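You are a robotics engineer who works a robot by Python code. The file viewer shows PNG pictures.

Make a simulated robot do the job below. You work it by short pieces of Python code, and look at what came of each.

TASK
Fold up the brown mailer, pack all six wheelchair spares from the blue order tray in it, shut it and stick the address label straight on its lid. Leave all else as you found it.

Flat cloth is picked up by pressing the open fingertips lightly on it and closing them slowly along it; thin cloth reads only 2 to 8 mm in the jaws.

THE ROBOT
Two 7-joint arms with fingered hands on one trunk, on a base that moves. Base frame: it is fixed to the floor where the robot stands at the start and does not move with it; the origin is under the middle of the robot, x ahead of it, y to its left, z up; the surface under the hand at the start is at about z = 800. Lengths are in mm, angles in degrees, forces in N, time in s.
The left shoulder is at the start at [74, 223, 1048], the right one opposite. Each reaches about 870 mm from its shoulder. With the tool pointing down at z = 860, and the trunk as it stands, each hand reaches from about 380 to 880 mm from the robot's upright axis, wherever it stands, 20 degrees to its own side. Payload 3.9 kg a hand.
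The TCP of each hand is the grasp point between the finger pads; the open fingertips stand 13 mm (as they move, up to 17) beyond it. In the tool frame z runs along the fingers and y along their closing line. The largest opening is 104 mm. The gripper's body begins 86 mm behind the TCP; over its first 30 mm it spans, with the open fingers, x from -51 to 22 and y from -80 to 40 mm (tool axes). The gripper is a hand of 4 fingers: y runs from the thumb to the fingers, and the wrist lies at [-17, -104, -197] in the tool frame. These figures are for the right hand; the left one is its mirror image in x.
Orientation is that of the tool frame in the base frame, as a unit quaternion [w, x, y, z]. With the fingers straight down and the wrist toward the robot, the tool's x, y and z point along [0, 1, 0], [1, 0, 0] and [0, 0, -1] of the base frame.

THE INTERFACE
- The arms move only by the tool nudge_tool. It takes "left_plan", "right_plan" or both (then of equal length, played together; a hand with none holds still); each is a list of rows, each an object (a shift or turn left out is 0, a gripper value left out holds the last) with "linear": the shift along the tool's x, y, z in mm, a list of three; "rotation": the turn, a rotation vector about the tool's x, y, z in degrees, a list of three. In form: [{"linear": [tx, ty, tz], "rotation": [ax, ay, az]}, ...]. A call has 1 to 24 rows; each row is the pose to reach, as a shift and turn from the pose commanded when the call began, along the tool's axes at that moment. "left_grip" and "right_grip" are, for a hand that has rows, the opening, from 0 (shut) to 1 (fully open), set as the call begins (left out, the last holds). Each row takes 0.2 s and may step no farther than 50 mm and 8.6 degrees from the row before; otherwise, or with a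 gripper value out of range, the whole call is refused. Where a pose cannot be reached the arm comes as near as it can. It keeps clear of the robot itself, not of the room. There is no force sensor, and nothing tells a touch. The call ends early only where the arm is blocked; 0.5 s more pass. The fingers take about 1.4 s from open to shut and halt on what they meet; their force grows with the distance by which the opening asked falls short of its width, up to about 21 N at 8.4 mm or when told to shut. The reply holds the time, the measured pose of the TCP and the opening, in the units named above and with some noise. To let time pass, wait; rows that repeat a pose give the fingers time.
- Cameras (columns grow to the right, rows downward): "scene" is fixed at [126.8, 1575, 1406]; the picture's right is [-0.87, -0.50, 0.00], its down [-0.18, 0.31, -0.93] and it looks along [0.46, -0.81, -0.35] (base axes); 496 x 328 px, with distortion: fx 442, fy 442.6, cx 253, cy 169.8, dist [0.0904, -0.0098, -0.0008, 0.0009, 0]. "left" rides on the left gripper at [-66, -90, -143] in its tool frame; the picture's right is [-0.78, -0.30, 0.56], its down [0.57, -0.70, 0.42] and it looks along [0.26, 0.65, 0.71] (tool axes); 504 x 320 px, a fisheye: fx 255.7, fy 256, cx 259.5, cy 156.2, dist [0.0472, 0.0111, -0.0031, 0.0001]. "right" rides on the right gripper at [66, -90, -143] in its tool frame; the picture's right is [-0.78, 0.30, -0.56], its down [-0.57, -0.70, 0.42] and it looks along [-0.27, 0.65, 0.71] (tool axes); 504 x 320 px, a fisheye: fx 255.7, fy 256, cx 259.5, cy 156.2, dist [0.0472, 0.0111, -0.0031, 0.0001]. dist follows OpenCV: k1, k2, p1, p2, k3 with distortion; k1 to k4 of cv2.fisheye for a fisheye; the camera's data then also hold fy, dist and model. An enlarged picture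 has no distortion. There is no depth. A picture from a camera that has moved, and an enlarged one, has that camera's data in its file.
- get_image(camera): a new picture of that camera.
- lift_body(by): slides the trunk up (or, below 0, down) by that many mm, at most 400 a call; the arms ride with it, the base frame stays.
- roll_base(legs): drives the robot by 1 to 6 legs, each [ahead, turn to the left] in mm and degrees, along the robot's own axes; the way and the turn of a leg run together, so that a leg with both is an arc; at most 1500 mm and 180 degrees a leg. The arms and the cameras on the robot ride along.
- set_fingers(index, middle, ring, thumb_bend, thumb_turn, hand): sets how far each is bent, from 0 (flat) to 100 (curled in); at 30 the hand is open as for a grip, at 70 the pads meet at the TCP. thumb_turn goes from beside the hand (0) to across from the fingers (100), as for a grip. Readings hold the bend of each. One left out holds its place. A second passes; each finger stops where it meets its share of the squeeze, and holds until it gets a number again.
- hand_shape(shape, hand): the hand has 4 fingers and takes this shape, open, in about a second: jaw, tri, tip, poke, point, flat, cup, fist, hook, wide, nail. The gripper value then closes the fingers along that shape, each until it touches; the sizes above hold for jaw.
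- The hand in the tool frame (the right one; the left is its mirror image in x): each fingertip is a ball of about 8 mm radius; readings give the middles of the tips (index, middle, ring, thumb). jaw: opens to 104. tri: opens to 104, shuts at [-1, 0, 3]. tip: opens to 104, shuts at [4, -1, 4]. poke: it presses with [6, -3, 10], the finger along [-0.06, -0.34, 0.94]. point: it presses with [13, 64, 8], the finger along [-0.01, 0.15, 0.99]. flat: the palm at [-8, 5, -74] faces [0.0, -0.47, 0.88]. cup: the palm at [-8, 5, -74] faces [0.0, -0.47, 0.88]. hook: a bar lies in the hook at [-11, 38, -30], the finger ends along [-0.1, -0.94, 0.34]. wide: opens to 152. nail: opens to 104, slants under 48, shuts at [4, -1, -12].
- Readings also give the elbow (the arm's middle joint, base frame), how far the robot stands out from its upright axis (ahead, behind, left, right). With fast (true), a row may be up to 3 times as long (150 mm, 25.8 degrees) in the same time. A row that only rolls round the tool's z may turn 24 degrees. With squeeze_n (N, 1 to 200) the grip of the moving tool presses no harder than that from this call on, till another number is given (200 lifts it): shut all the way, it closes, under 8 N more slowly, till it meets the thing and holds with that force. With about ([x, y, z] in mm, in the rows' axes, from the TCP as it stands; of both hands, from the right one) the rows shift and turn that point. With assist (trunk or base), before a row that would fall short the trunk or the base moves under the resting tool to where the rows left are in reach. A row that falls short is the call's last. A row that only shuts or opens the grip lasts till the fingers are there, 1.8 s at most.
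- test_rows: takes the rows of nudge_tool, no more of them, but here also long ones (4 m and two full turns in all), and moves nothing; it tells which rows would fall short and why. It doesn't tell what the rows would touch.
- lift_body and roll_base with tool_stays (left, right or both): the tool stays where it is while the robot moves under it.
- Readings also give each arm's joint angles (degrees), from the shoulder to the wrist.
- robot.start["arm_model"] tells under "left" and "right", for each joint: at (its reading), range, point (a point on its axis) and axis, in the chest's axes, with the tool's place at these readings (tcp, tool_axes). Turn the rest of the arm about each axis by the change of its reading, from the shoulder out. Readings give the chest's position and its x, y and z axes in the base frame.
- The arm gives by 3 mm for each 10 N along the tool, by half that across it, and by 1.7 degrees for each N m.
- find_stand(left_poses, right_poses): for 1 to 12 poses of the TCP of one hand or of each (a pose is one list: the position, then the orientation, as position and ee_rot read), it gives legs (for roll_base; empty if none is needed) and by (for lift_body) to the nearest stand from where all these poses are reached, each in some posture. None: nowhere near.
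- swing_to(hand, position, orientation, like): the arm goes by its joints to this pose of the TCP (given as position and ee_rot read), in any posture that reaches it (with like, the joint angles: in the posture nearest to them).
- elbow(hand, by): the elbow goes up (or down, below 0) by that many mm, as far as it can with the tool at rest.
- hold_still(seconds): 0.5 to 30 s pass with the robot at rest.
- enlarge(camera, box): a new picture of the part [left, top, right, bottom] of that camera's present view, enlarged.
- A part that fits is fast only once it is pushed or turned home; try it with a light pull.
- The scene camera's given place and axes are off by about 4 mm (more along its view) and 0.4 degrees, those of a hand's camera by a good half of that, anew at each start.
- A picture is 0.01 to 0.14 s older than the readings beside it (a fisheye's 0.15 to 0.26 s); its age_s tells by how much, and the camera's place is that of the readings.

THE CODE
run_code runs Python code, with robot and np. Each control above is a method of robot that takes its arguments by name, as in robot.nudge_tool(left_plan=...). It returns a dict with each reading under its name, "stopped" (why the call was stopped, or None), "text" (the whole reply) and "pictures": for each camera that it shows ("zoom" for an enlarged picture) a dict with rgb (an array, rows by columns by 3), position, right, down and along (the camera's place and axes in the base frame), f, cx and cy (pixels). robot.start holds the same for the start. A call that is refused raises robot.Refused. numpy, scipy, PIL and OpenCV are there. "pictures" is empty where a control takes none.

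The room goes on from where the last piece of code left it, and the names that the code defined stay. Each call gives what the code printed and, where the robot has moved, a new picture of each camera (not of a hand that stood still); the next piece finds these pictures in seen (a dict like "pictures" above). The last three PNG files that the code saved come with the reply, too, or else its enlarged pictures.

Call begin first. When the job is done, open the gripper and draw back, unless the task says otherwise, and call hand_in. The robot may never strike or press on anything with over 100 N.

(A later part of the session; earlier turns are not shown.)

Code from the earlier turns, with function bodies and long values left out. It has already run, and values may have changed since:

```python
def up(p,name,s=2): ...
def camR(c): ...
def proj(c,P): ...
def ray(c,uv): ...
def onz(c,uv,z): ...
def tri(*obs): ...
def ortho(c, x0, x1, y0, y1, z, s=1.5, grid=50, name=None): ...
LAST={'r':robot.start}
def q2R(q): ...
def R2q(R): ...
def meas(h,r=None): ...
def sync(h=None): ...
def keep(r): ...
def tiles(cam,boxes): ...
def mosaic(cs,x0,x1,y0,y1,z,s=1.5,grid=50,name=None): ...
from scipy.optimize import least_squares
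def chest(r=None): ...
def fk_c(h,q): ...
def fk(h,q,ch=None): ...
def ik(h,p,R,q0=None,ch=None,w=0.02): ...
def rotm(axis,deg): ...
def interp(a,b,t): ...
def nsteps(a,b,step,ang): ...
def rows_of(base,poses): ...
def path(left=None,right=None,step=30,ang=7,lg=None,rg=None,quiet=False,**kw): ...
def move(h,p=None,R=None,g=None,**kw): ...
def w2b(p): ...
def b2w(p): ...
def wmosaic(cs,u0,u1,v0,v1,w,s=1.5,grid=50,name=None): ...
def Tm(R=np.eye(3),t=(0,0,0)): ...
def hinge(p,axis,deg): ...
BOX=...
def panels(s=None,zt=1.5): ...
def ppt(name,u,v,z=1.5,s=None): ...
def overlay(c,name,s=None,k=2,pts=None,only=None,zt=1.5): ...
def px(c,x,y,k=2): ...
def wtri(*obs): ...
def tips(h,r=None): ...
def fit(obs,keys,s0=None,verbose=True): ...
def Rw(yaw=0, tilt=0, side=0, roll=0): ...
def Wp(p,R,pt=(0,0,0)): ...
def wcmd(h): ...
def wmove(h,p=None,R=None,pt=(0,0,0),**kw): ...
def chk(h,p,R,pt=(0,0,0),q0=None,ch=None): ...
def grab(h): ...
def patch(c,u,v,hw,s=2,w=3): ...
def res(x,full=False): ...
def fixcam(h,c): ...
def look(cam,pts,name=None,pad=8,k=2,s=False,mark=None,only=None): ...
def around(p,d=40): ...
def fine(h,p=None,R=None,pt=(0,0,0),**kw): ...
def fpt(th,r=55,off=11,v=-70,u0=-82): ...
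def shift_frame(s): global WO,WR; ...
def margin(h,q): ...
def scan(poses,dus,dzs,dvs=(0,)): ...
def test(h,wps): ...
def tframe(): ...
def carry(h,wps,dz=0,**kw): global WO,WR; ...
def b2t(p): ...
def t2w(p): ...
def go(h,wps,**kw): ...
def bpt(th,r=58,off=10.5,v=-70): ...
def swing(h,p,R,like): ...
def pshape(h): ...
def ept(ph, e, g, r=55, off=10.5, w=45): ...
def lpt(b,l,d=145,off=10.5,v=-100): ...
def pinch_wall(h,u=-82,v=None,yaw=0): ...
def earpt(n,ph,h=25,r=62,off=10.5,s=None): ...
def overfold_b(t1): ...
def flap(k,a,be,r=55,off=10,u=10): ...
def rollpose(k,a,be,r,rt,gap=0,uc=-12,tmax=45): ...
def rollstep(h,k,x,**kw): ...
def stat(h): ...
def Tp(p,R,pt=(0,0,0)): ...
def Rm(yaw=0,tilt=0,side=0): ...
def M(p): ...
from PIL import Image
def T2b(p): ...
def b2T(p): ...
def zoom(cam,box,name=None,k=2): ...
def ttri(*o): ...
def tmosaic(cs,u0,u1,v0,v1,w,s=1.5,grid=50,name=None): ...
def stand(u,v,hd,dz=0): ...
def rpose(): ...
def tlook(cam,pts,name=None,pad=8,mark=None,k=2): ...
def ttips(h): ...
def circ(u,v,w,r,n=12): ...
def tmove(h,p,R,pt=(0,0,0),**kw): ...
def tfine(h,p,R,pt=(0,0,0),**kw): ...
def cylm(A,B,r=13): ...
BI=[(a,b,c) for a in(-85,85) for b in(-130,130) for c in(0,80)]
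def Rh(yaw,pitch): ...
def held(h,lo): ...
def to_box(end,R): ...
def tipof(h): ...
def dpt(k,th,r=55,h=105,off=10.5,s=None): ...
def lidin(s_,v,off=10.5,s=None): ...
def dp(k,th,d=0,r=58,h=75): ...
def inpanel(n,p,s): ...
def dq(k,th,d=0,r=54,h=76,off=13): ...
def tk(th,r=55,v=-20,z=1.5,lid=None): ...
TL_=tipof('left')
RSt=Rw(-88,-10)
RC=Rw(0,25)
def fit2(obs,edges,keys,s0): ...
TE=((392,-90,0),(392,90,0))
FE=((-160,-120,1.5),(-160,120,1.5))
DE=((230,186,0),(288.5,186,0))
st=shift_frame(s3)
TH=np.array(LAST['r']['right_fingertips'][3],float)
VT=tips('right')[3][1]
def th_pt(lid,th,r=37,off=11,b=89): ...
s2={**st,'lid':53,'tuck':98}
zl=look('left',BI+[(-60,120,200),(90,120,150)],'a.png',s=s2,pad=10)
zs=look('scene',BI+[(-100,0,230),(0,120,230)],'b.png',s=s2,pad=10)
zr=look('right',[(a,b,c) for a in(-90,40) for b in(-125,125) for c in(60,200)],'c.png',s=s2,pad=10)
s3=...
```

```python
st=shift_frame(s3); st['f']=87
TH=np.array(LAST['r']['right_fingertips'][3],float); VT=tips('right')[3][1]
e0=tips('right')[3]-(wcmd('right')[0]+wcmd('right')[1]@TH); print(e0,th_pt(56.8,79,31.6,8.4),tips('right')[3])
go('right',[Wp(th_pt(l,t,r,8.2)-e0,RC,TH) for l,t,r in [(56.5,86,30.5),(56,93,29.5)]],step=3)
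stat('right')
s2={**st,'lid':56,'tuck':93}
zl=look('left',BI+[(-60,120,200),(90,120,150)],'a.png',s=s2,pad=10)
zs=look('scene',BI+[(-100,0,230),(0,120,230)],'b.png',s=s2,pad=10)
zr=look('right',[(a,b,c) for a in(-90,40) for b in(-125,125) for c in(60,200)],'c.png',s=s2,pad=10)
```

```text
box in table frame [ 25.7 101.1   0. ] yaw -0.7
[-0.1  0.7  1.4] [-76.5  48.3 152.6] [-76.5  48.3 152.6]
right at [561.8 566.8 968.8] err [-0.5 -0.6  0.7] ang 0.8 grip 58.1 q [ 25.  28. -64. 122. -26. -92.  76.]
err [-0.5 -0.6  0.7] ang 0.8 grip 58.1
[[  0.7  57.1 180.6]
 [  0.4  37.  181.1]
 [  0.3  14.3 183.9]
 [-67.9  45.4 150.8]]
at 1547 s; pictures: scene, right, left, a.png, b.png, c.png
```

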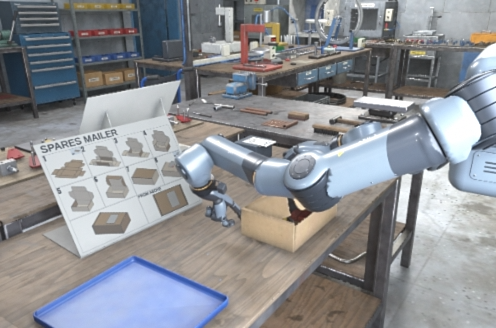

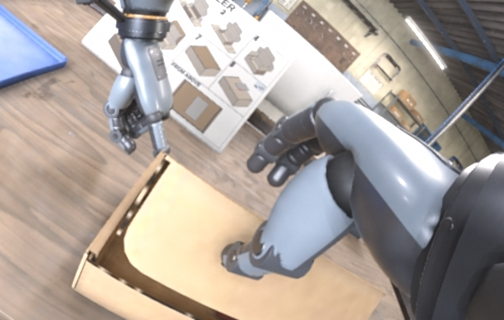

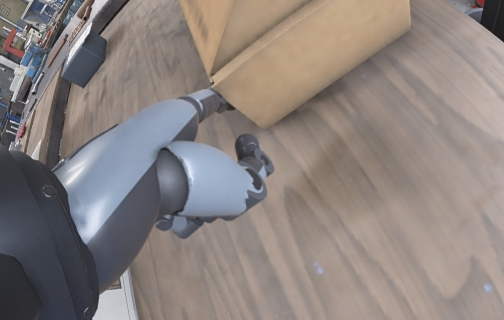

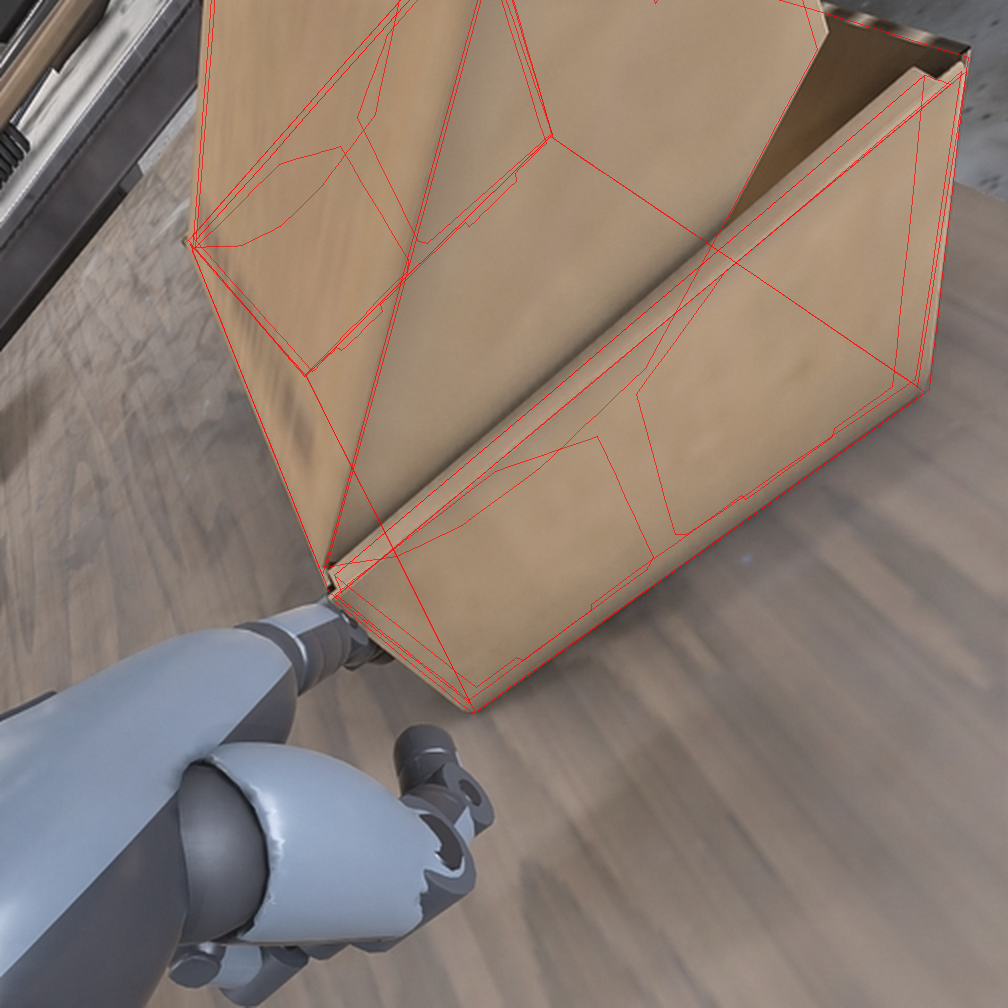

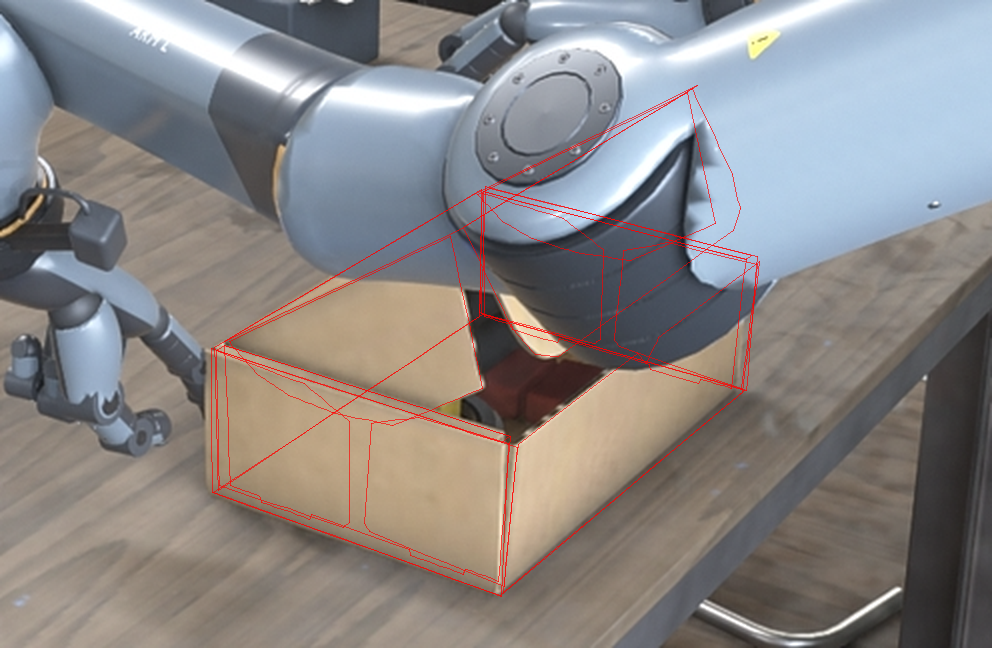

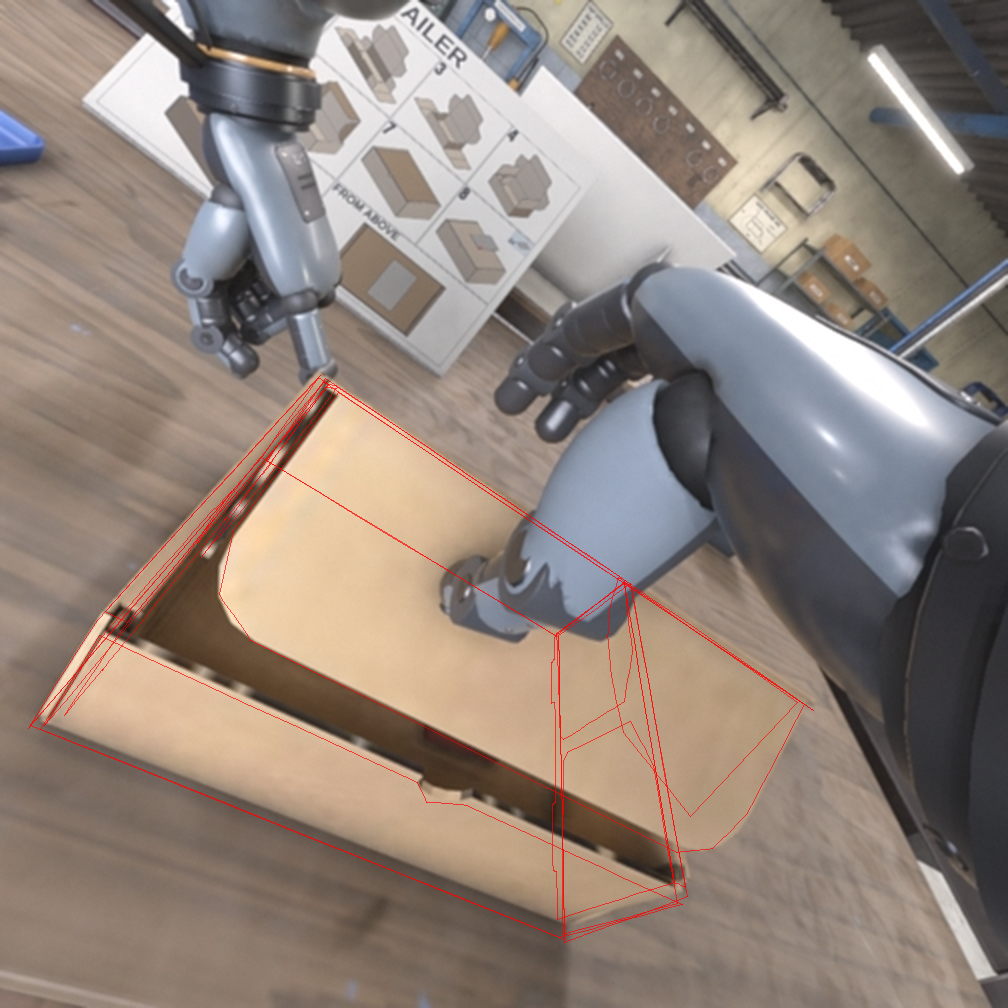

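```python
s3=fit2([(zl,469,715,'sl',83,128.5,0),(zl,921,391,'sl',-83,128.5,0),(zl,327,599,'sl',83,207,0),(zr,40,718,'sl',-83,128.5,0),(zr,568,924,'sr',-83,-128.5,0),(zs,483,389,'dl',288.5,186,0),(zs,497,594,'sl',-83,128.5,0),(zr,326,383,'lid',319.5,117.5,1.5),(zl,829,32,'dl',288.5,186,0)],
        [(zr,300,663,'tuck',*TE),(zr,600,810,'tuck',*TE),(zr,240,689,'f',*FE),(zr,610,855,'f',*FE),(zl,780,125,'dl',*DE),(zl,895,27,'f',*FE)],['u','v','yaw','f','lid','tuck'],s2)
print(inpanel('tuck',tips('right')[3],s3))
st=shift_frame(s3)
c=inpanel('tuck',tips('right')[3],st); r0,o0=c[0]-319,1.5-c[2]
TH=np.array(LAST['r']['right_fingertips'][3],float); VT=tips('right')[3][1]
e0=tips('right')[3]-(wcmd('right')[0]+wcmd('right')[1]@TH)
def tiptk(l,t): return ppt('tuck',392,0,0,{**st,'lid':l,'tuck':t})
print('wall top inner',ppt('f',-160,0,3,st)); 
for l,t in [(st['lid'],st['tuck']),(59,98),(61,101),(63,102),(66,102)]: print(l,t,tiptk(l,t))
go('right',[Wp(th_pt(l,t,r0-(t+l-st['lid']-st['tuck'])*0.15,o0)-e0,RC,TH) for l,t in [(58,97),(60.5,102)]],step=3)
stat('right')
s2={**st,'lid':60.5,'tuck':102}
zl=look('left',BI+[(-60,120,200),(90,120,150)],'a.png',s=s2,pad=10)
zs=look('scene',BI+[(-100,0,230),(0,120,230)],'b.png',s=s2,pad=10)
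zr=look('right',[(a,b,c) for a in(-90,40) for b in(-125,125) for c in(60,200)],'c.png',s=s2,pad=10)
```

```text
{'u': 3.3, 'v': -0.8, 'yaw': 0.9, 'f': 87.0, 'lid': 56.1, 'tuck': 91.2} res [2.1 0.7 2.3 2.4 2.  1.2 1.5 1.2 3.9 0.5 0.5 0.8 0.6 1.1 2.1]
[348.3  47.3  -7.1]
box in table frame [ 29.  100.3   0. ] yaw 0.2
wall top inner [-84.6   0.   79.5]
56.1 91.2 [-88.8   0.  110.6]
59 98 [-82.5   0.   97.7]
61 101 [-79.5   0.   90.5]
63 102 [-78.6   0.   84.4]
66 102 [-78.6   0.   75.9]
right at [562.2 567.3 956.5] err [-0.3 -0.6  1.9] ang 0.7 grip 58.7 q [ 24.  28. -65. 120. -27. -89.  77.]
err [-0.2 -0.6  1.9] ang 0.7 grip 58.7
[[ -1.4  58.8 168.3]
 [ -1.8  38.7 168.7]
 [ -2.   16.  171.4]
 [-70.6  49.1 138.9]]
at 1549 s; pictures: scene, right, left, a.png, b.png, c.png
```

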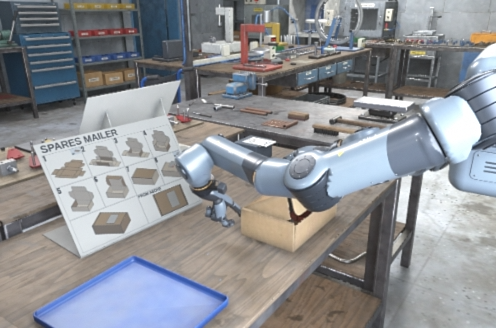

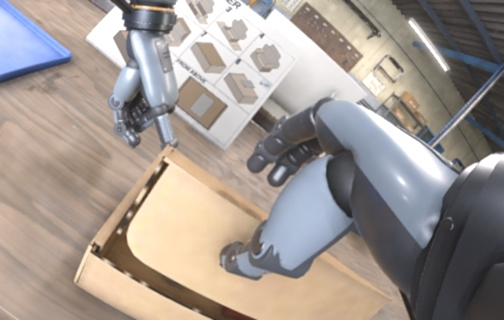

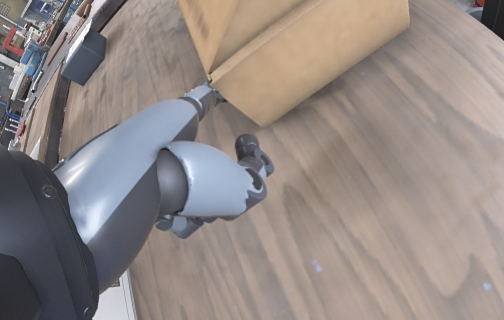

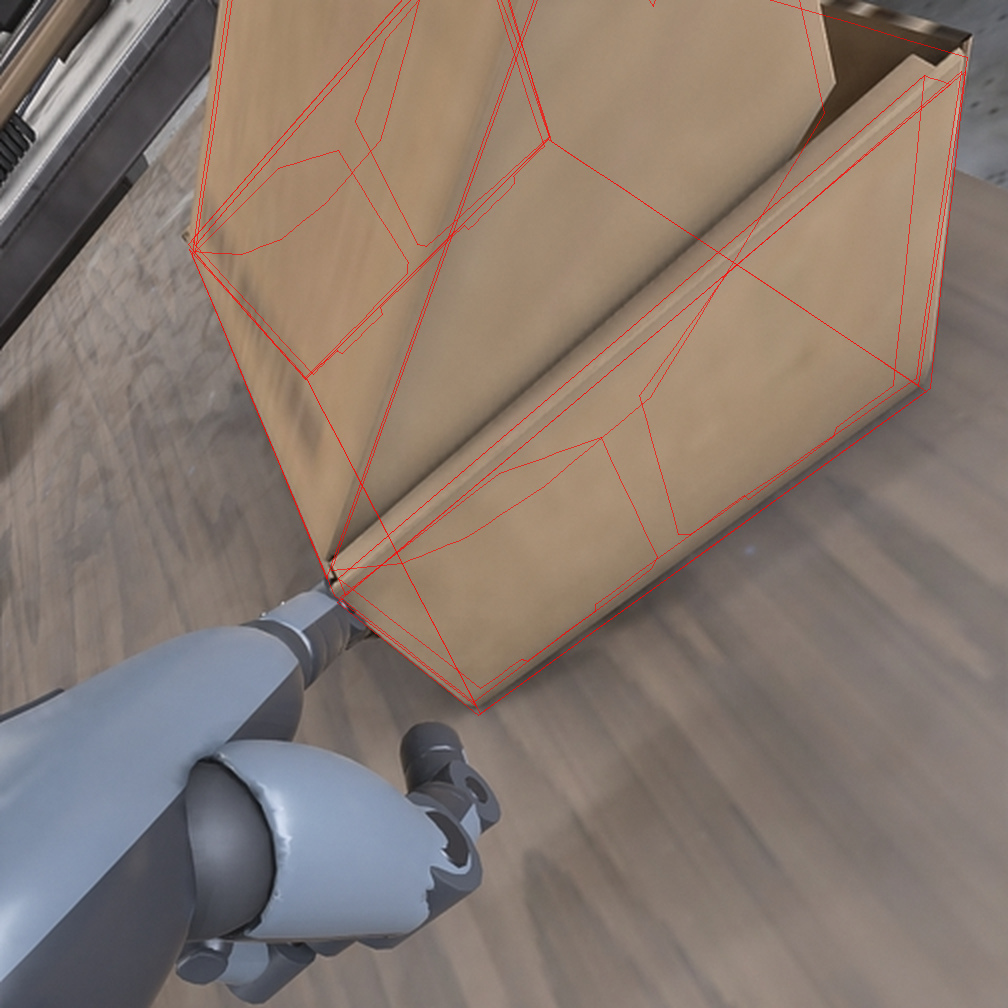

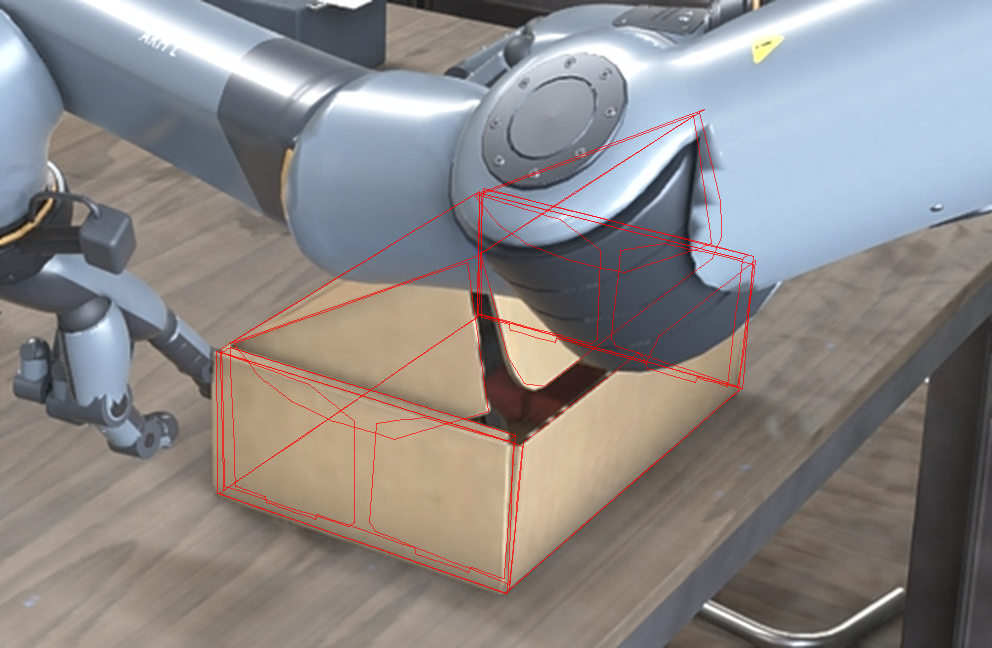

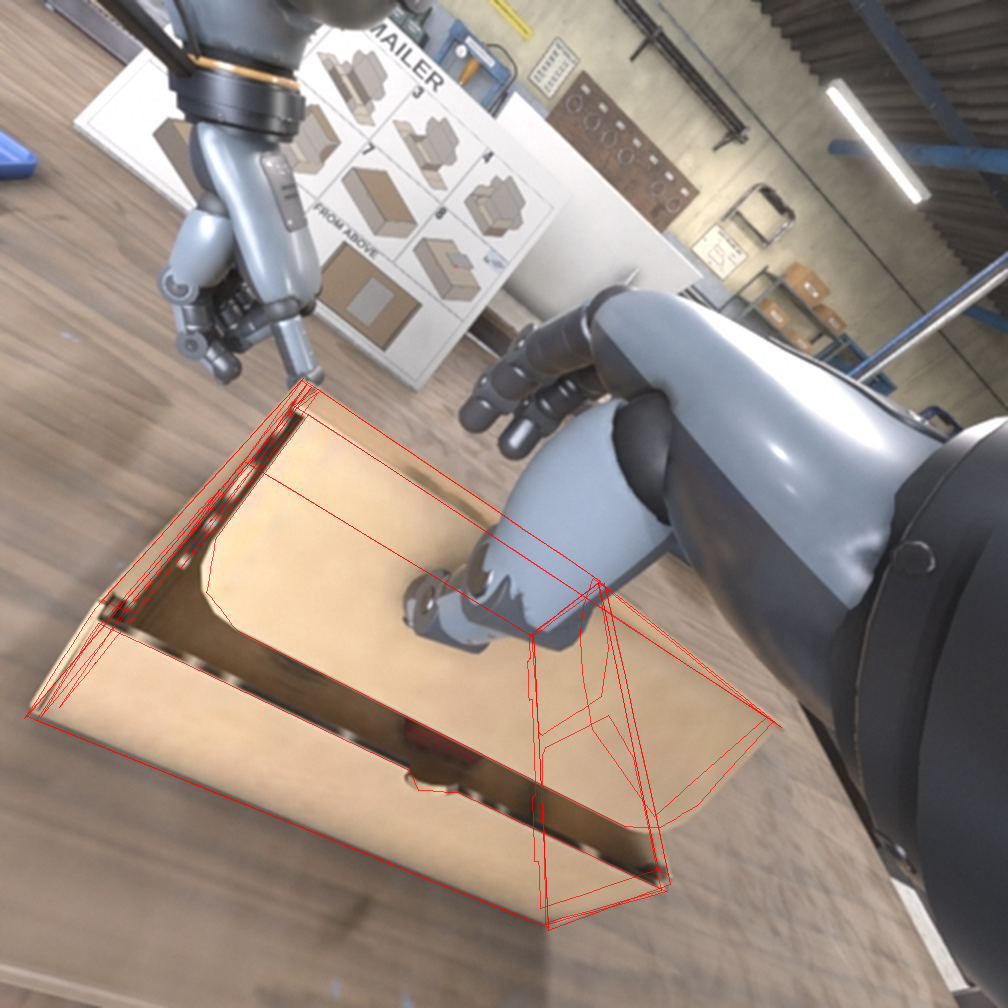

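```python
r1=r0-(162.5-st['lid']-st['tuck'])*0.15; MF=np.array(LAST['r']['right_fingertips'][1],float)
def fgap(l,t,tl):
    R=Rw(0,tl); p=th_pt(l,t,r1,o0)+R@(MF-TH); return inpanel('lid',p,{**st,'lid':l})
for tl in (25,20,15,10,5): print(tl,fgap(75,99.5,tl))
CP2=[(63,102,25),(66,102,24),(70,101,19),(75,99.5,13)]
for l,t,tl in CP2: print(l,t,tiptk(l,t),th_pt(l,t,r1,o0),fgap(l,t,tl))
go('right',[Wp(th_pt(l,t,r1,o0)-e0,Rw(0,tl),TH) for l,t,tl in CP2],step=3,ang=2)
stat('right')
s2={**st,'lid':75,'tuck':99.5}
zl=look('left',BI+[(-60,120,200),(90,120,150)],'a.png',s=s2,pad=10)
zs=look('scene',BI+[(-100,0,230),(0,120,230)],'b.png',s=s2,pad=10)
zr=look('right',[(a,b,c) for a in(-90,40) for b in(-125,125) for c in(60,160)],'c.png',s=s2,pad=10)
```

```text
25 [266.1  38.1 -18.8]
20 [262.2  38.1 -13.6]
15 [258.6  38.1  -8.2]
10 [255.6  38.1  -2.4]
5 [253.   38.1   3.6]
63 102 [-78.6   0.   84.4] [-72.7  47.3 130.5] [276.2  38.1 -29.4]
66 102 [-78.6   0.   75.9] [-75.2  47.3 122.3] [272.2  38.1 -26.1]
70 101 [-79.2   0.   64.8] [-78.2  47.3 111.3] [264.6  38.1 -17.7]
75 99.5 [-79.2   0.   51. ] [-81.   47.3  97.4] [257.3  38.1  -5.9]
right at [555.9 567.9 908.2] err [ 1.  -0.7  0.7] ang 0.6 grip 60.4 q [ 22.  26. -62. 117. -16. -89.  75.]
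err [ 1.  -0.6  0.7] ang 0.6 grip 60.4
[[ -6.1  58.9 112.4]
 [ -5.1  37.  113.2]
 [ -6.   16.1 115.9]
 [-80.6  48.1  96.7]]
at 1553 s; pictures: scene, right, left, a.png, b.png, c.png
```

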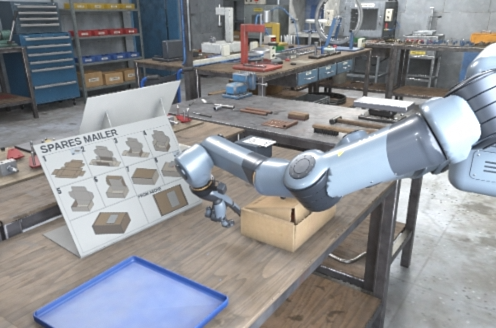

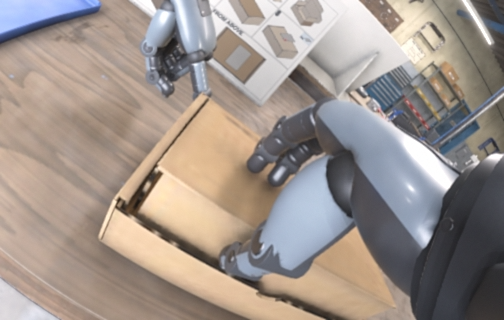

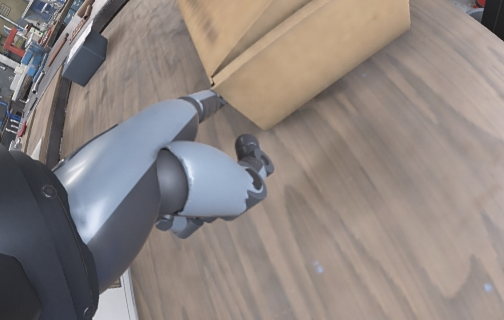

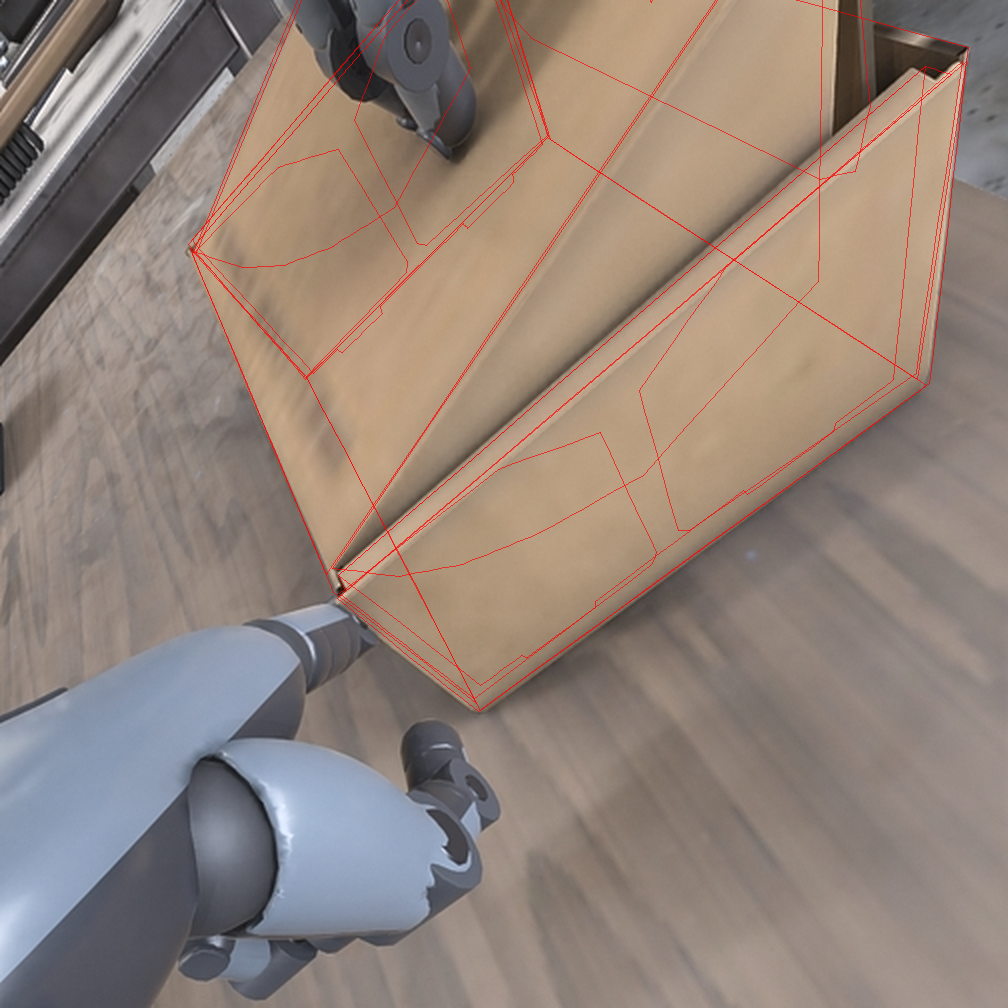

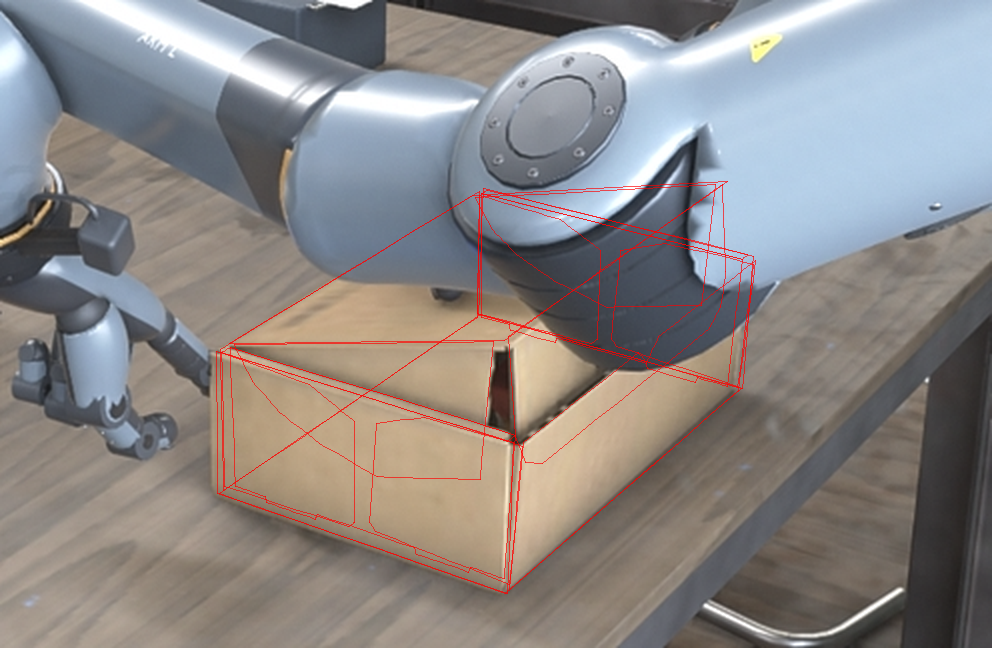

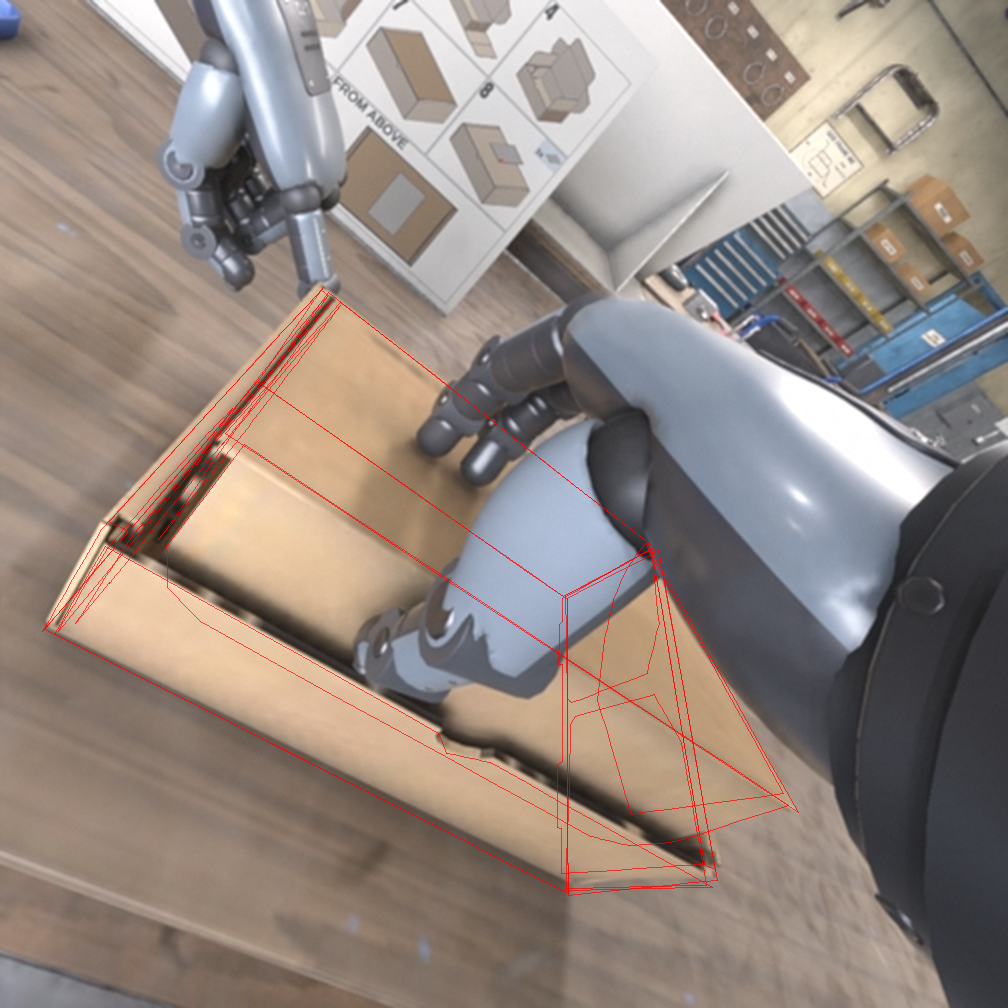

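```python
MF=np.array(LAST['r']['right_fingertips'][1],float)
def lid_pt(l,s_,v=30,off=9.5): return ppt('lid',160+s_,v,1.5-off,{**st,'lid':l})
print(inpanel('lid',tips('right')[1],s2), lid_pt(75,93,37,8))
go('right',[Wp(lid_pt(75,105,35,8.5),Rw(0,6),MF),Wp(lid_pt(75.5,122,30,9),Rw(0,0,-3),MF),Wp(lid_pt(80,124,30),Rw(0,-2,-3),MF),Wp(lid_pt(86,124,30),Rw(0,-4,-3),MF)],step=4,ang=2.5)
stat('right')
s2={**st,'lid':86,'tuck':93}
zl=look('left',BI+[(-60,120,200),(90,120,150)],'a.png',s=s2,pad=10)
zs=look('scene',BI+[(-100,0,150),(0,120,150)],'b.png',s=s2,pad=10)
zr=look('right',[(a,b,c) for a in(-90,90) for b in(-130,130) for c in(60,100)],'c.png',s=s2,pad=10)
```

```text
[254.3  37.   -6.5] [ -3.8  37.  112.8]
right at [524.4 565.  904.9] err [ 2.8  0.3 -0.4] ang 0.4 grip 59.8 q [  23.   22.  -56.  119.   -0. -102.   68.]
err [ 2.8  0.6 -0.4] ang 0.4 grip 59.8
[[ -37.6   52.7   97.8]
 [ -36.5   30.8   99.3]
 [ -36.7   10.1  103.1]
 [-112.8   42.   104.9]]
at 1556 s; pictures: scene, right, a.png, b.png, c.png
```

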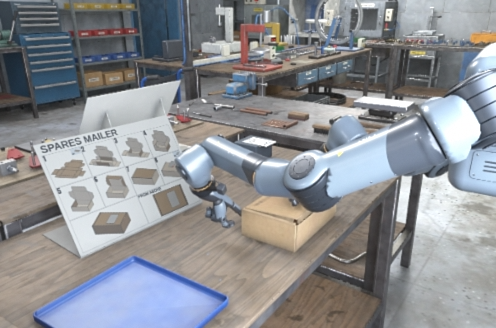

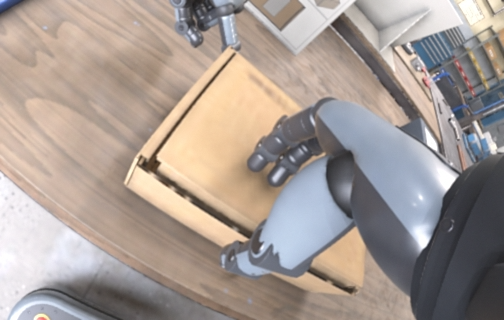

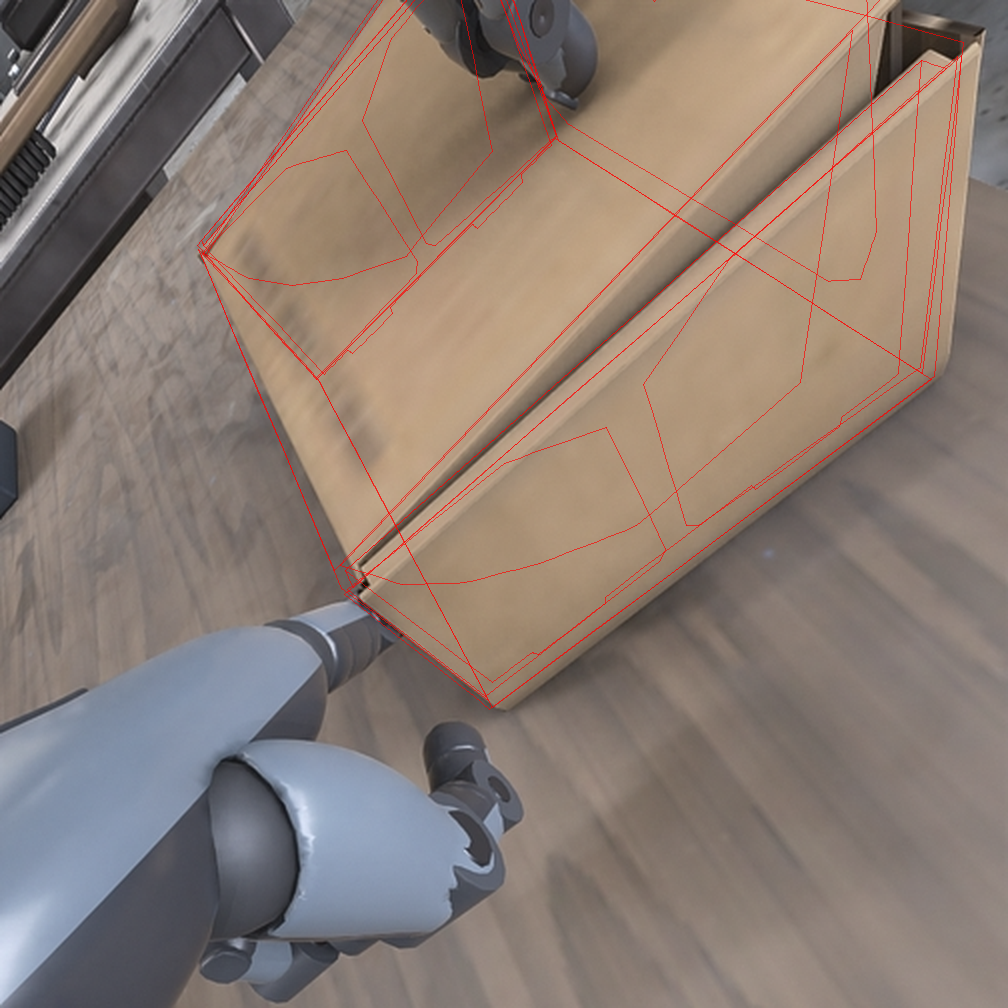

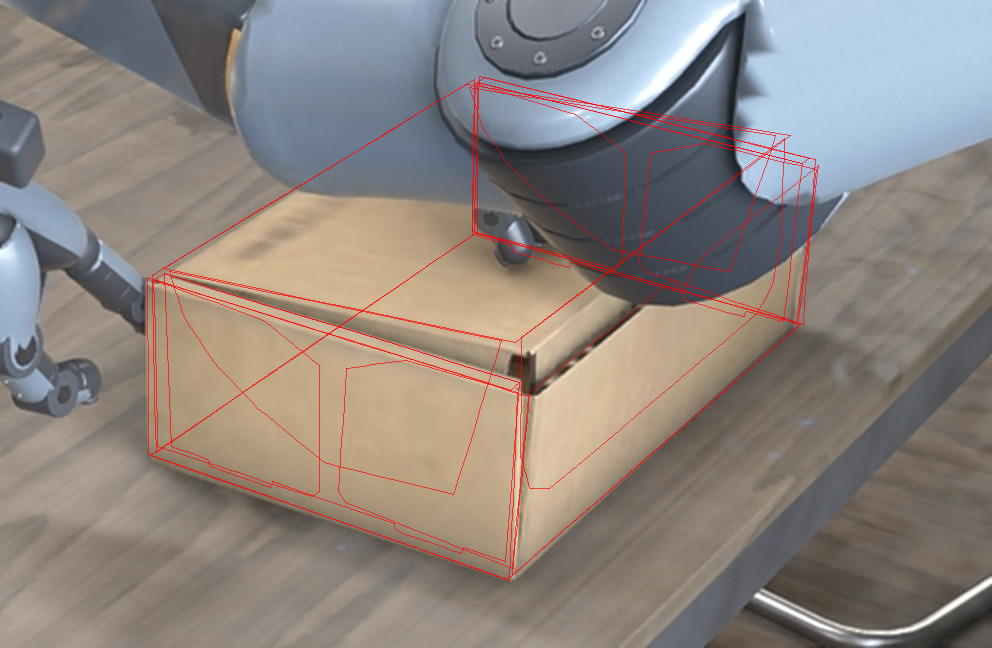

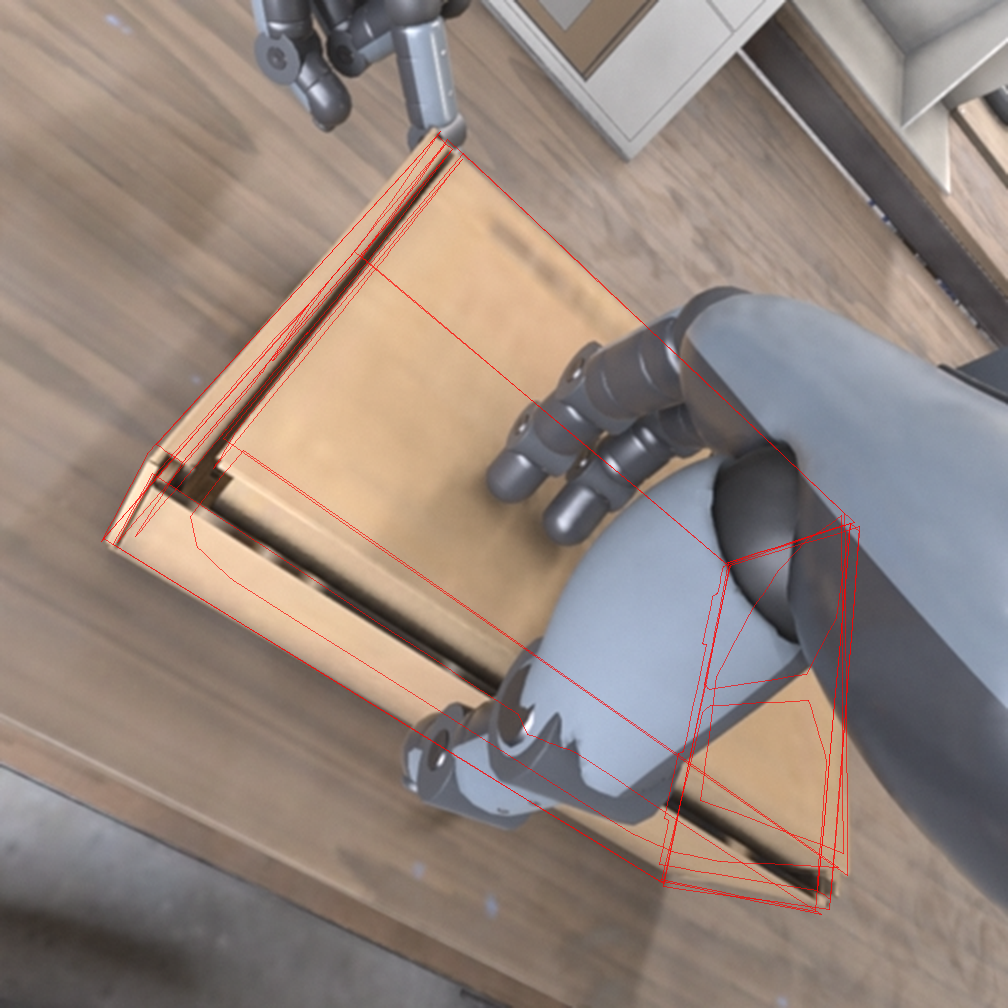

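```python
RP2=Rw(0,-4,-2)
wmove('right',(-41,30,92),RP2,MF,step=3); print(tips('right')[:2])
wmove('right',(-41,30,87),RP2,MF,step=2); print(tips('right')[:2])
keep(robot.hold_still(seconds=2))
s2={**st,'lid':90,'b':90,'tuck':88}
zl=look('left',BI,'a.png',s=s2,pad=10)
wmove('right',(-41,30,110),RP2,MF,step=4)
go('right',[Wp((-60,-60,170),Rw(10,0),MF)],step=30)
keep(robot.hold_still(seconds=2))
zl=look('left',BI,'b.png',s=s2,pad=10)
zr=look('right',BI,'c.png',s=s2,pad=10)
```

```text
right at [523.7 565.  897.9] err [3.8 0.3 0.2] ang 0.5 grip 58.9 q [  22.   22.  -57.  119.   -1. -100.   68.]
[[-39.3  52.4  91. ]
 [-37.2  30.8  92. ]]
right at [522.4 567.6 893.4] err [2.5 2.9 0.7] ang 0.5 grip 59.6 q [  22.   22.  -57.  118.   -1. -100.   68.]
[[-40.   55.1  86.2]
 [-38.7  33.3  87.6]]
right at [523.1 565.6 914.7] err [ 3.2  0.9 -1. ] ang 0.6 grip 60.2 q [  23.   21.  -55.  120.    0. -103.   67.]
right at [493.2 470.4 973.4] err [ 3.   0.4 -0.1] ang 0.5 grip 60.0 q [ 11.  40. -41. 144.   9. -96.  53.]
at 1565 s; pictures: scene, right, left, a.png, b.png, c.png
```

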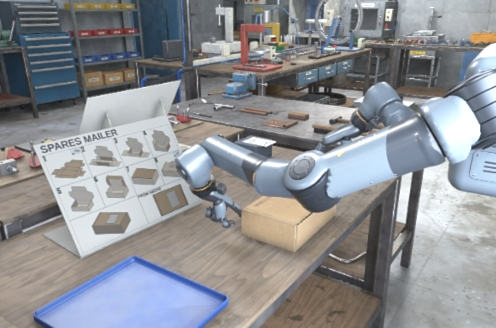

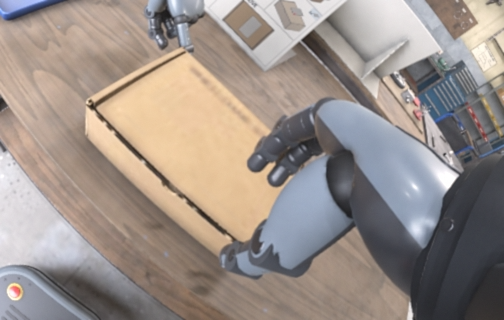

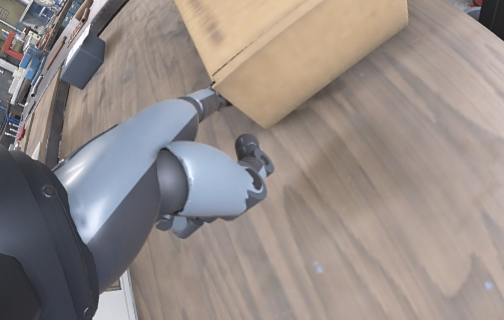

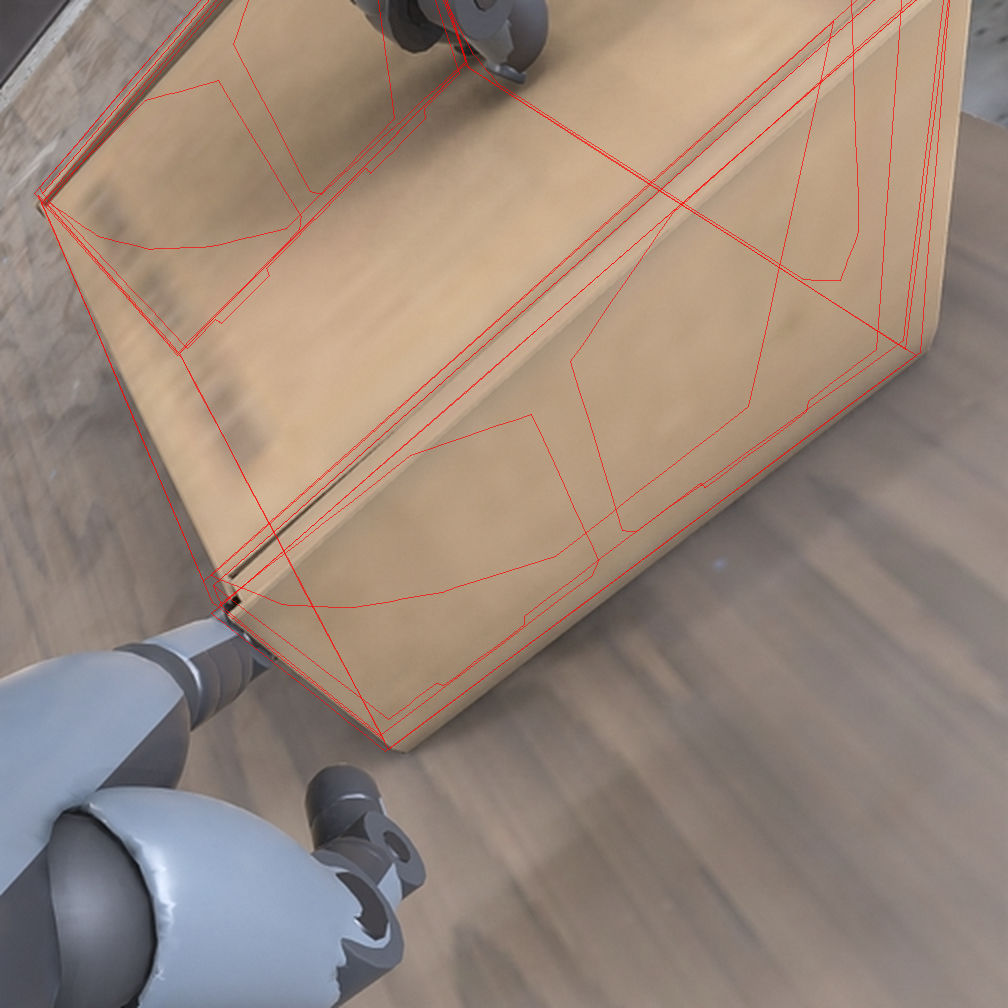

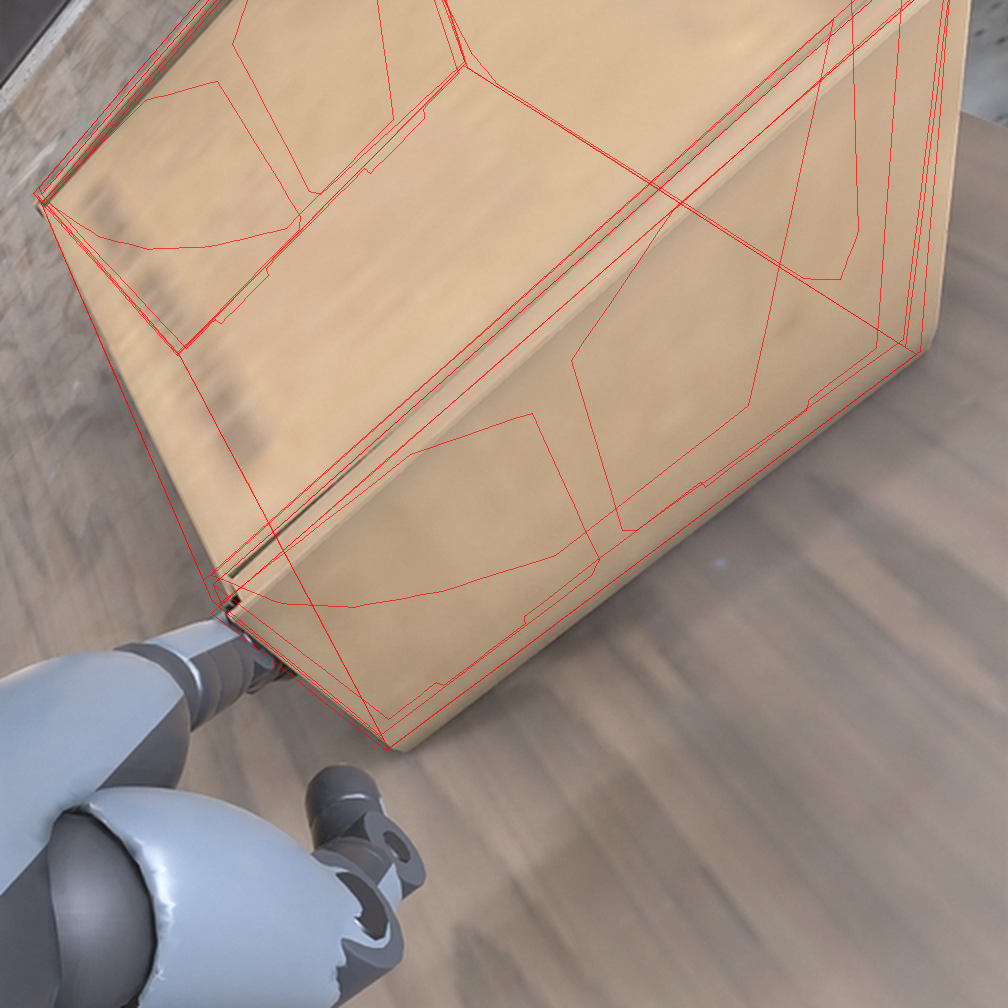

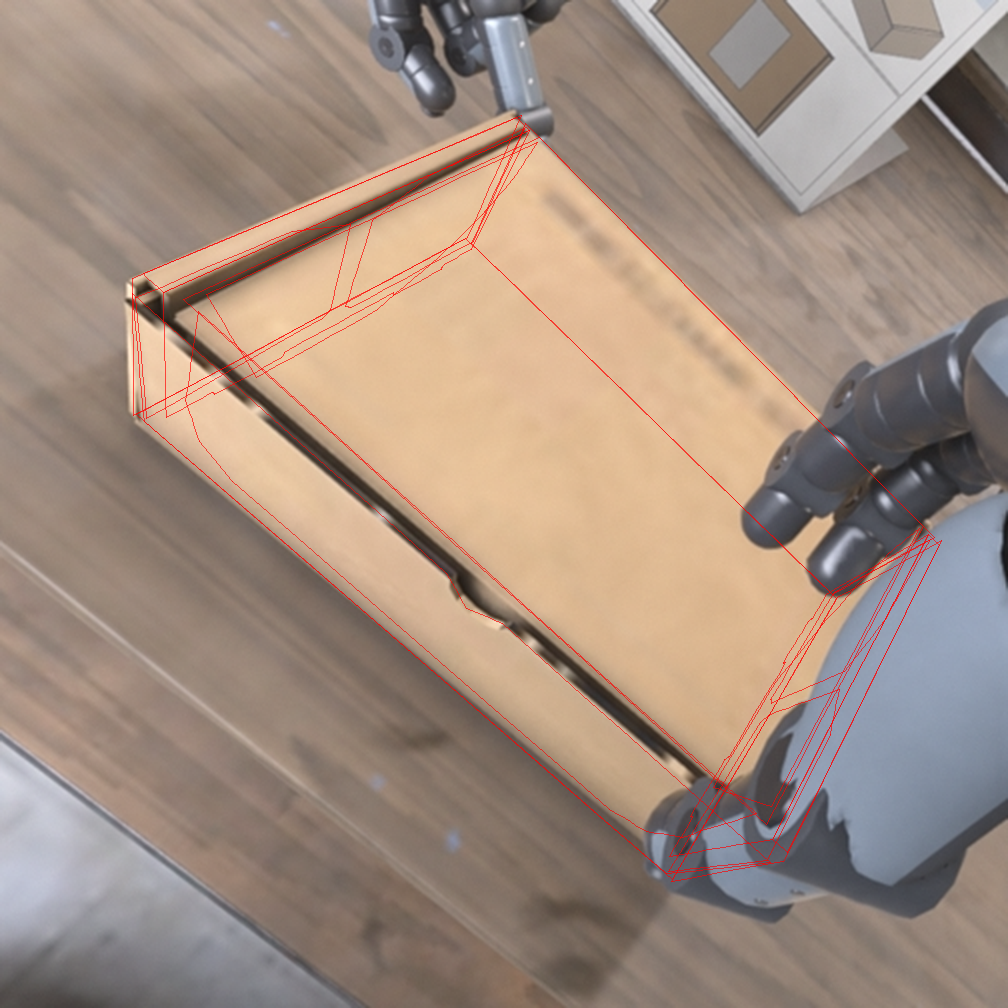

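```python
st.update(lid=91.5,b=90,tuck=87)
go('left',[Wp((112,150,70),RSt,TL_),Wp((100,220,130),RSt,TL_),Wp((20,260,190),Rw(-50,0),TL_)],step=25)
zl=look('left',BI,'a.png',s=False,pad=10)
c=robot.get_image(camera='right')['pictures']['right']
Image.fromarray(c['rgb']).resize((1008,640),Image.LANCZOS).save('b.png')
c=robot.get_image(camera='left')['pictures']['left']
Image.fromarray(c['rgb']).resize((1008,640),Image.LANCZOS).save('c.png')
```

```text
left at [597.4 860.7 961.1] err [ 1.3 -2.  -1.4] ang 0.3 grip 50.3 q [ 11.  58.  -7. 115.  79. -73. -26.]
at 1569 s; pictures: scene, left, a.png, b.png, c.png
```

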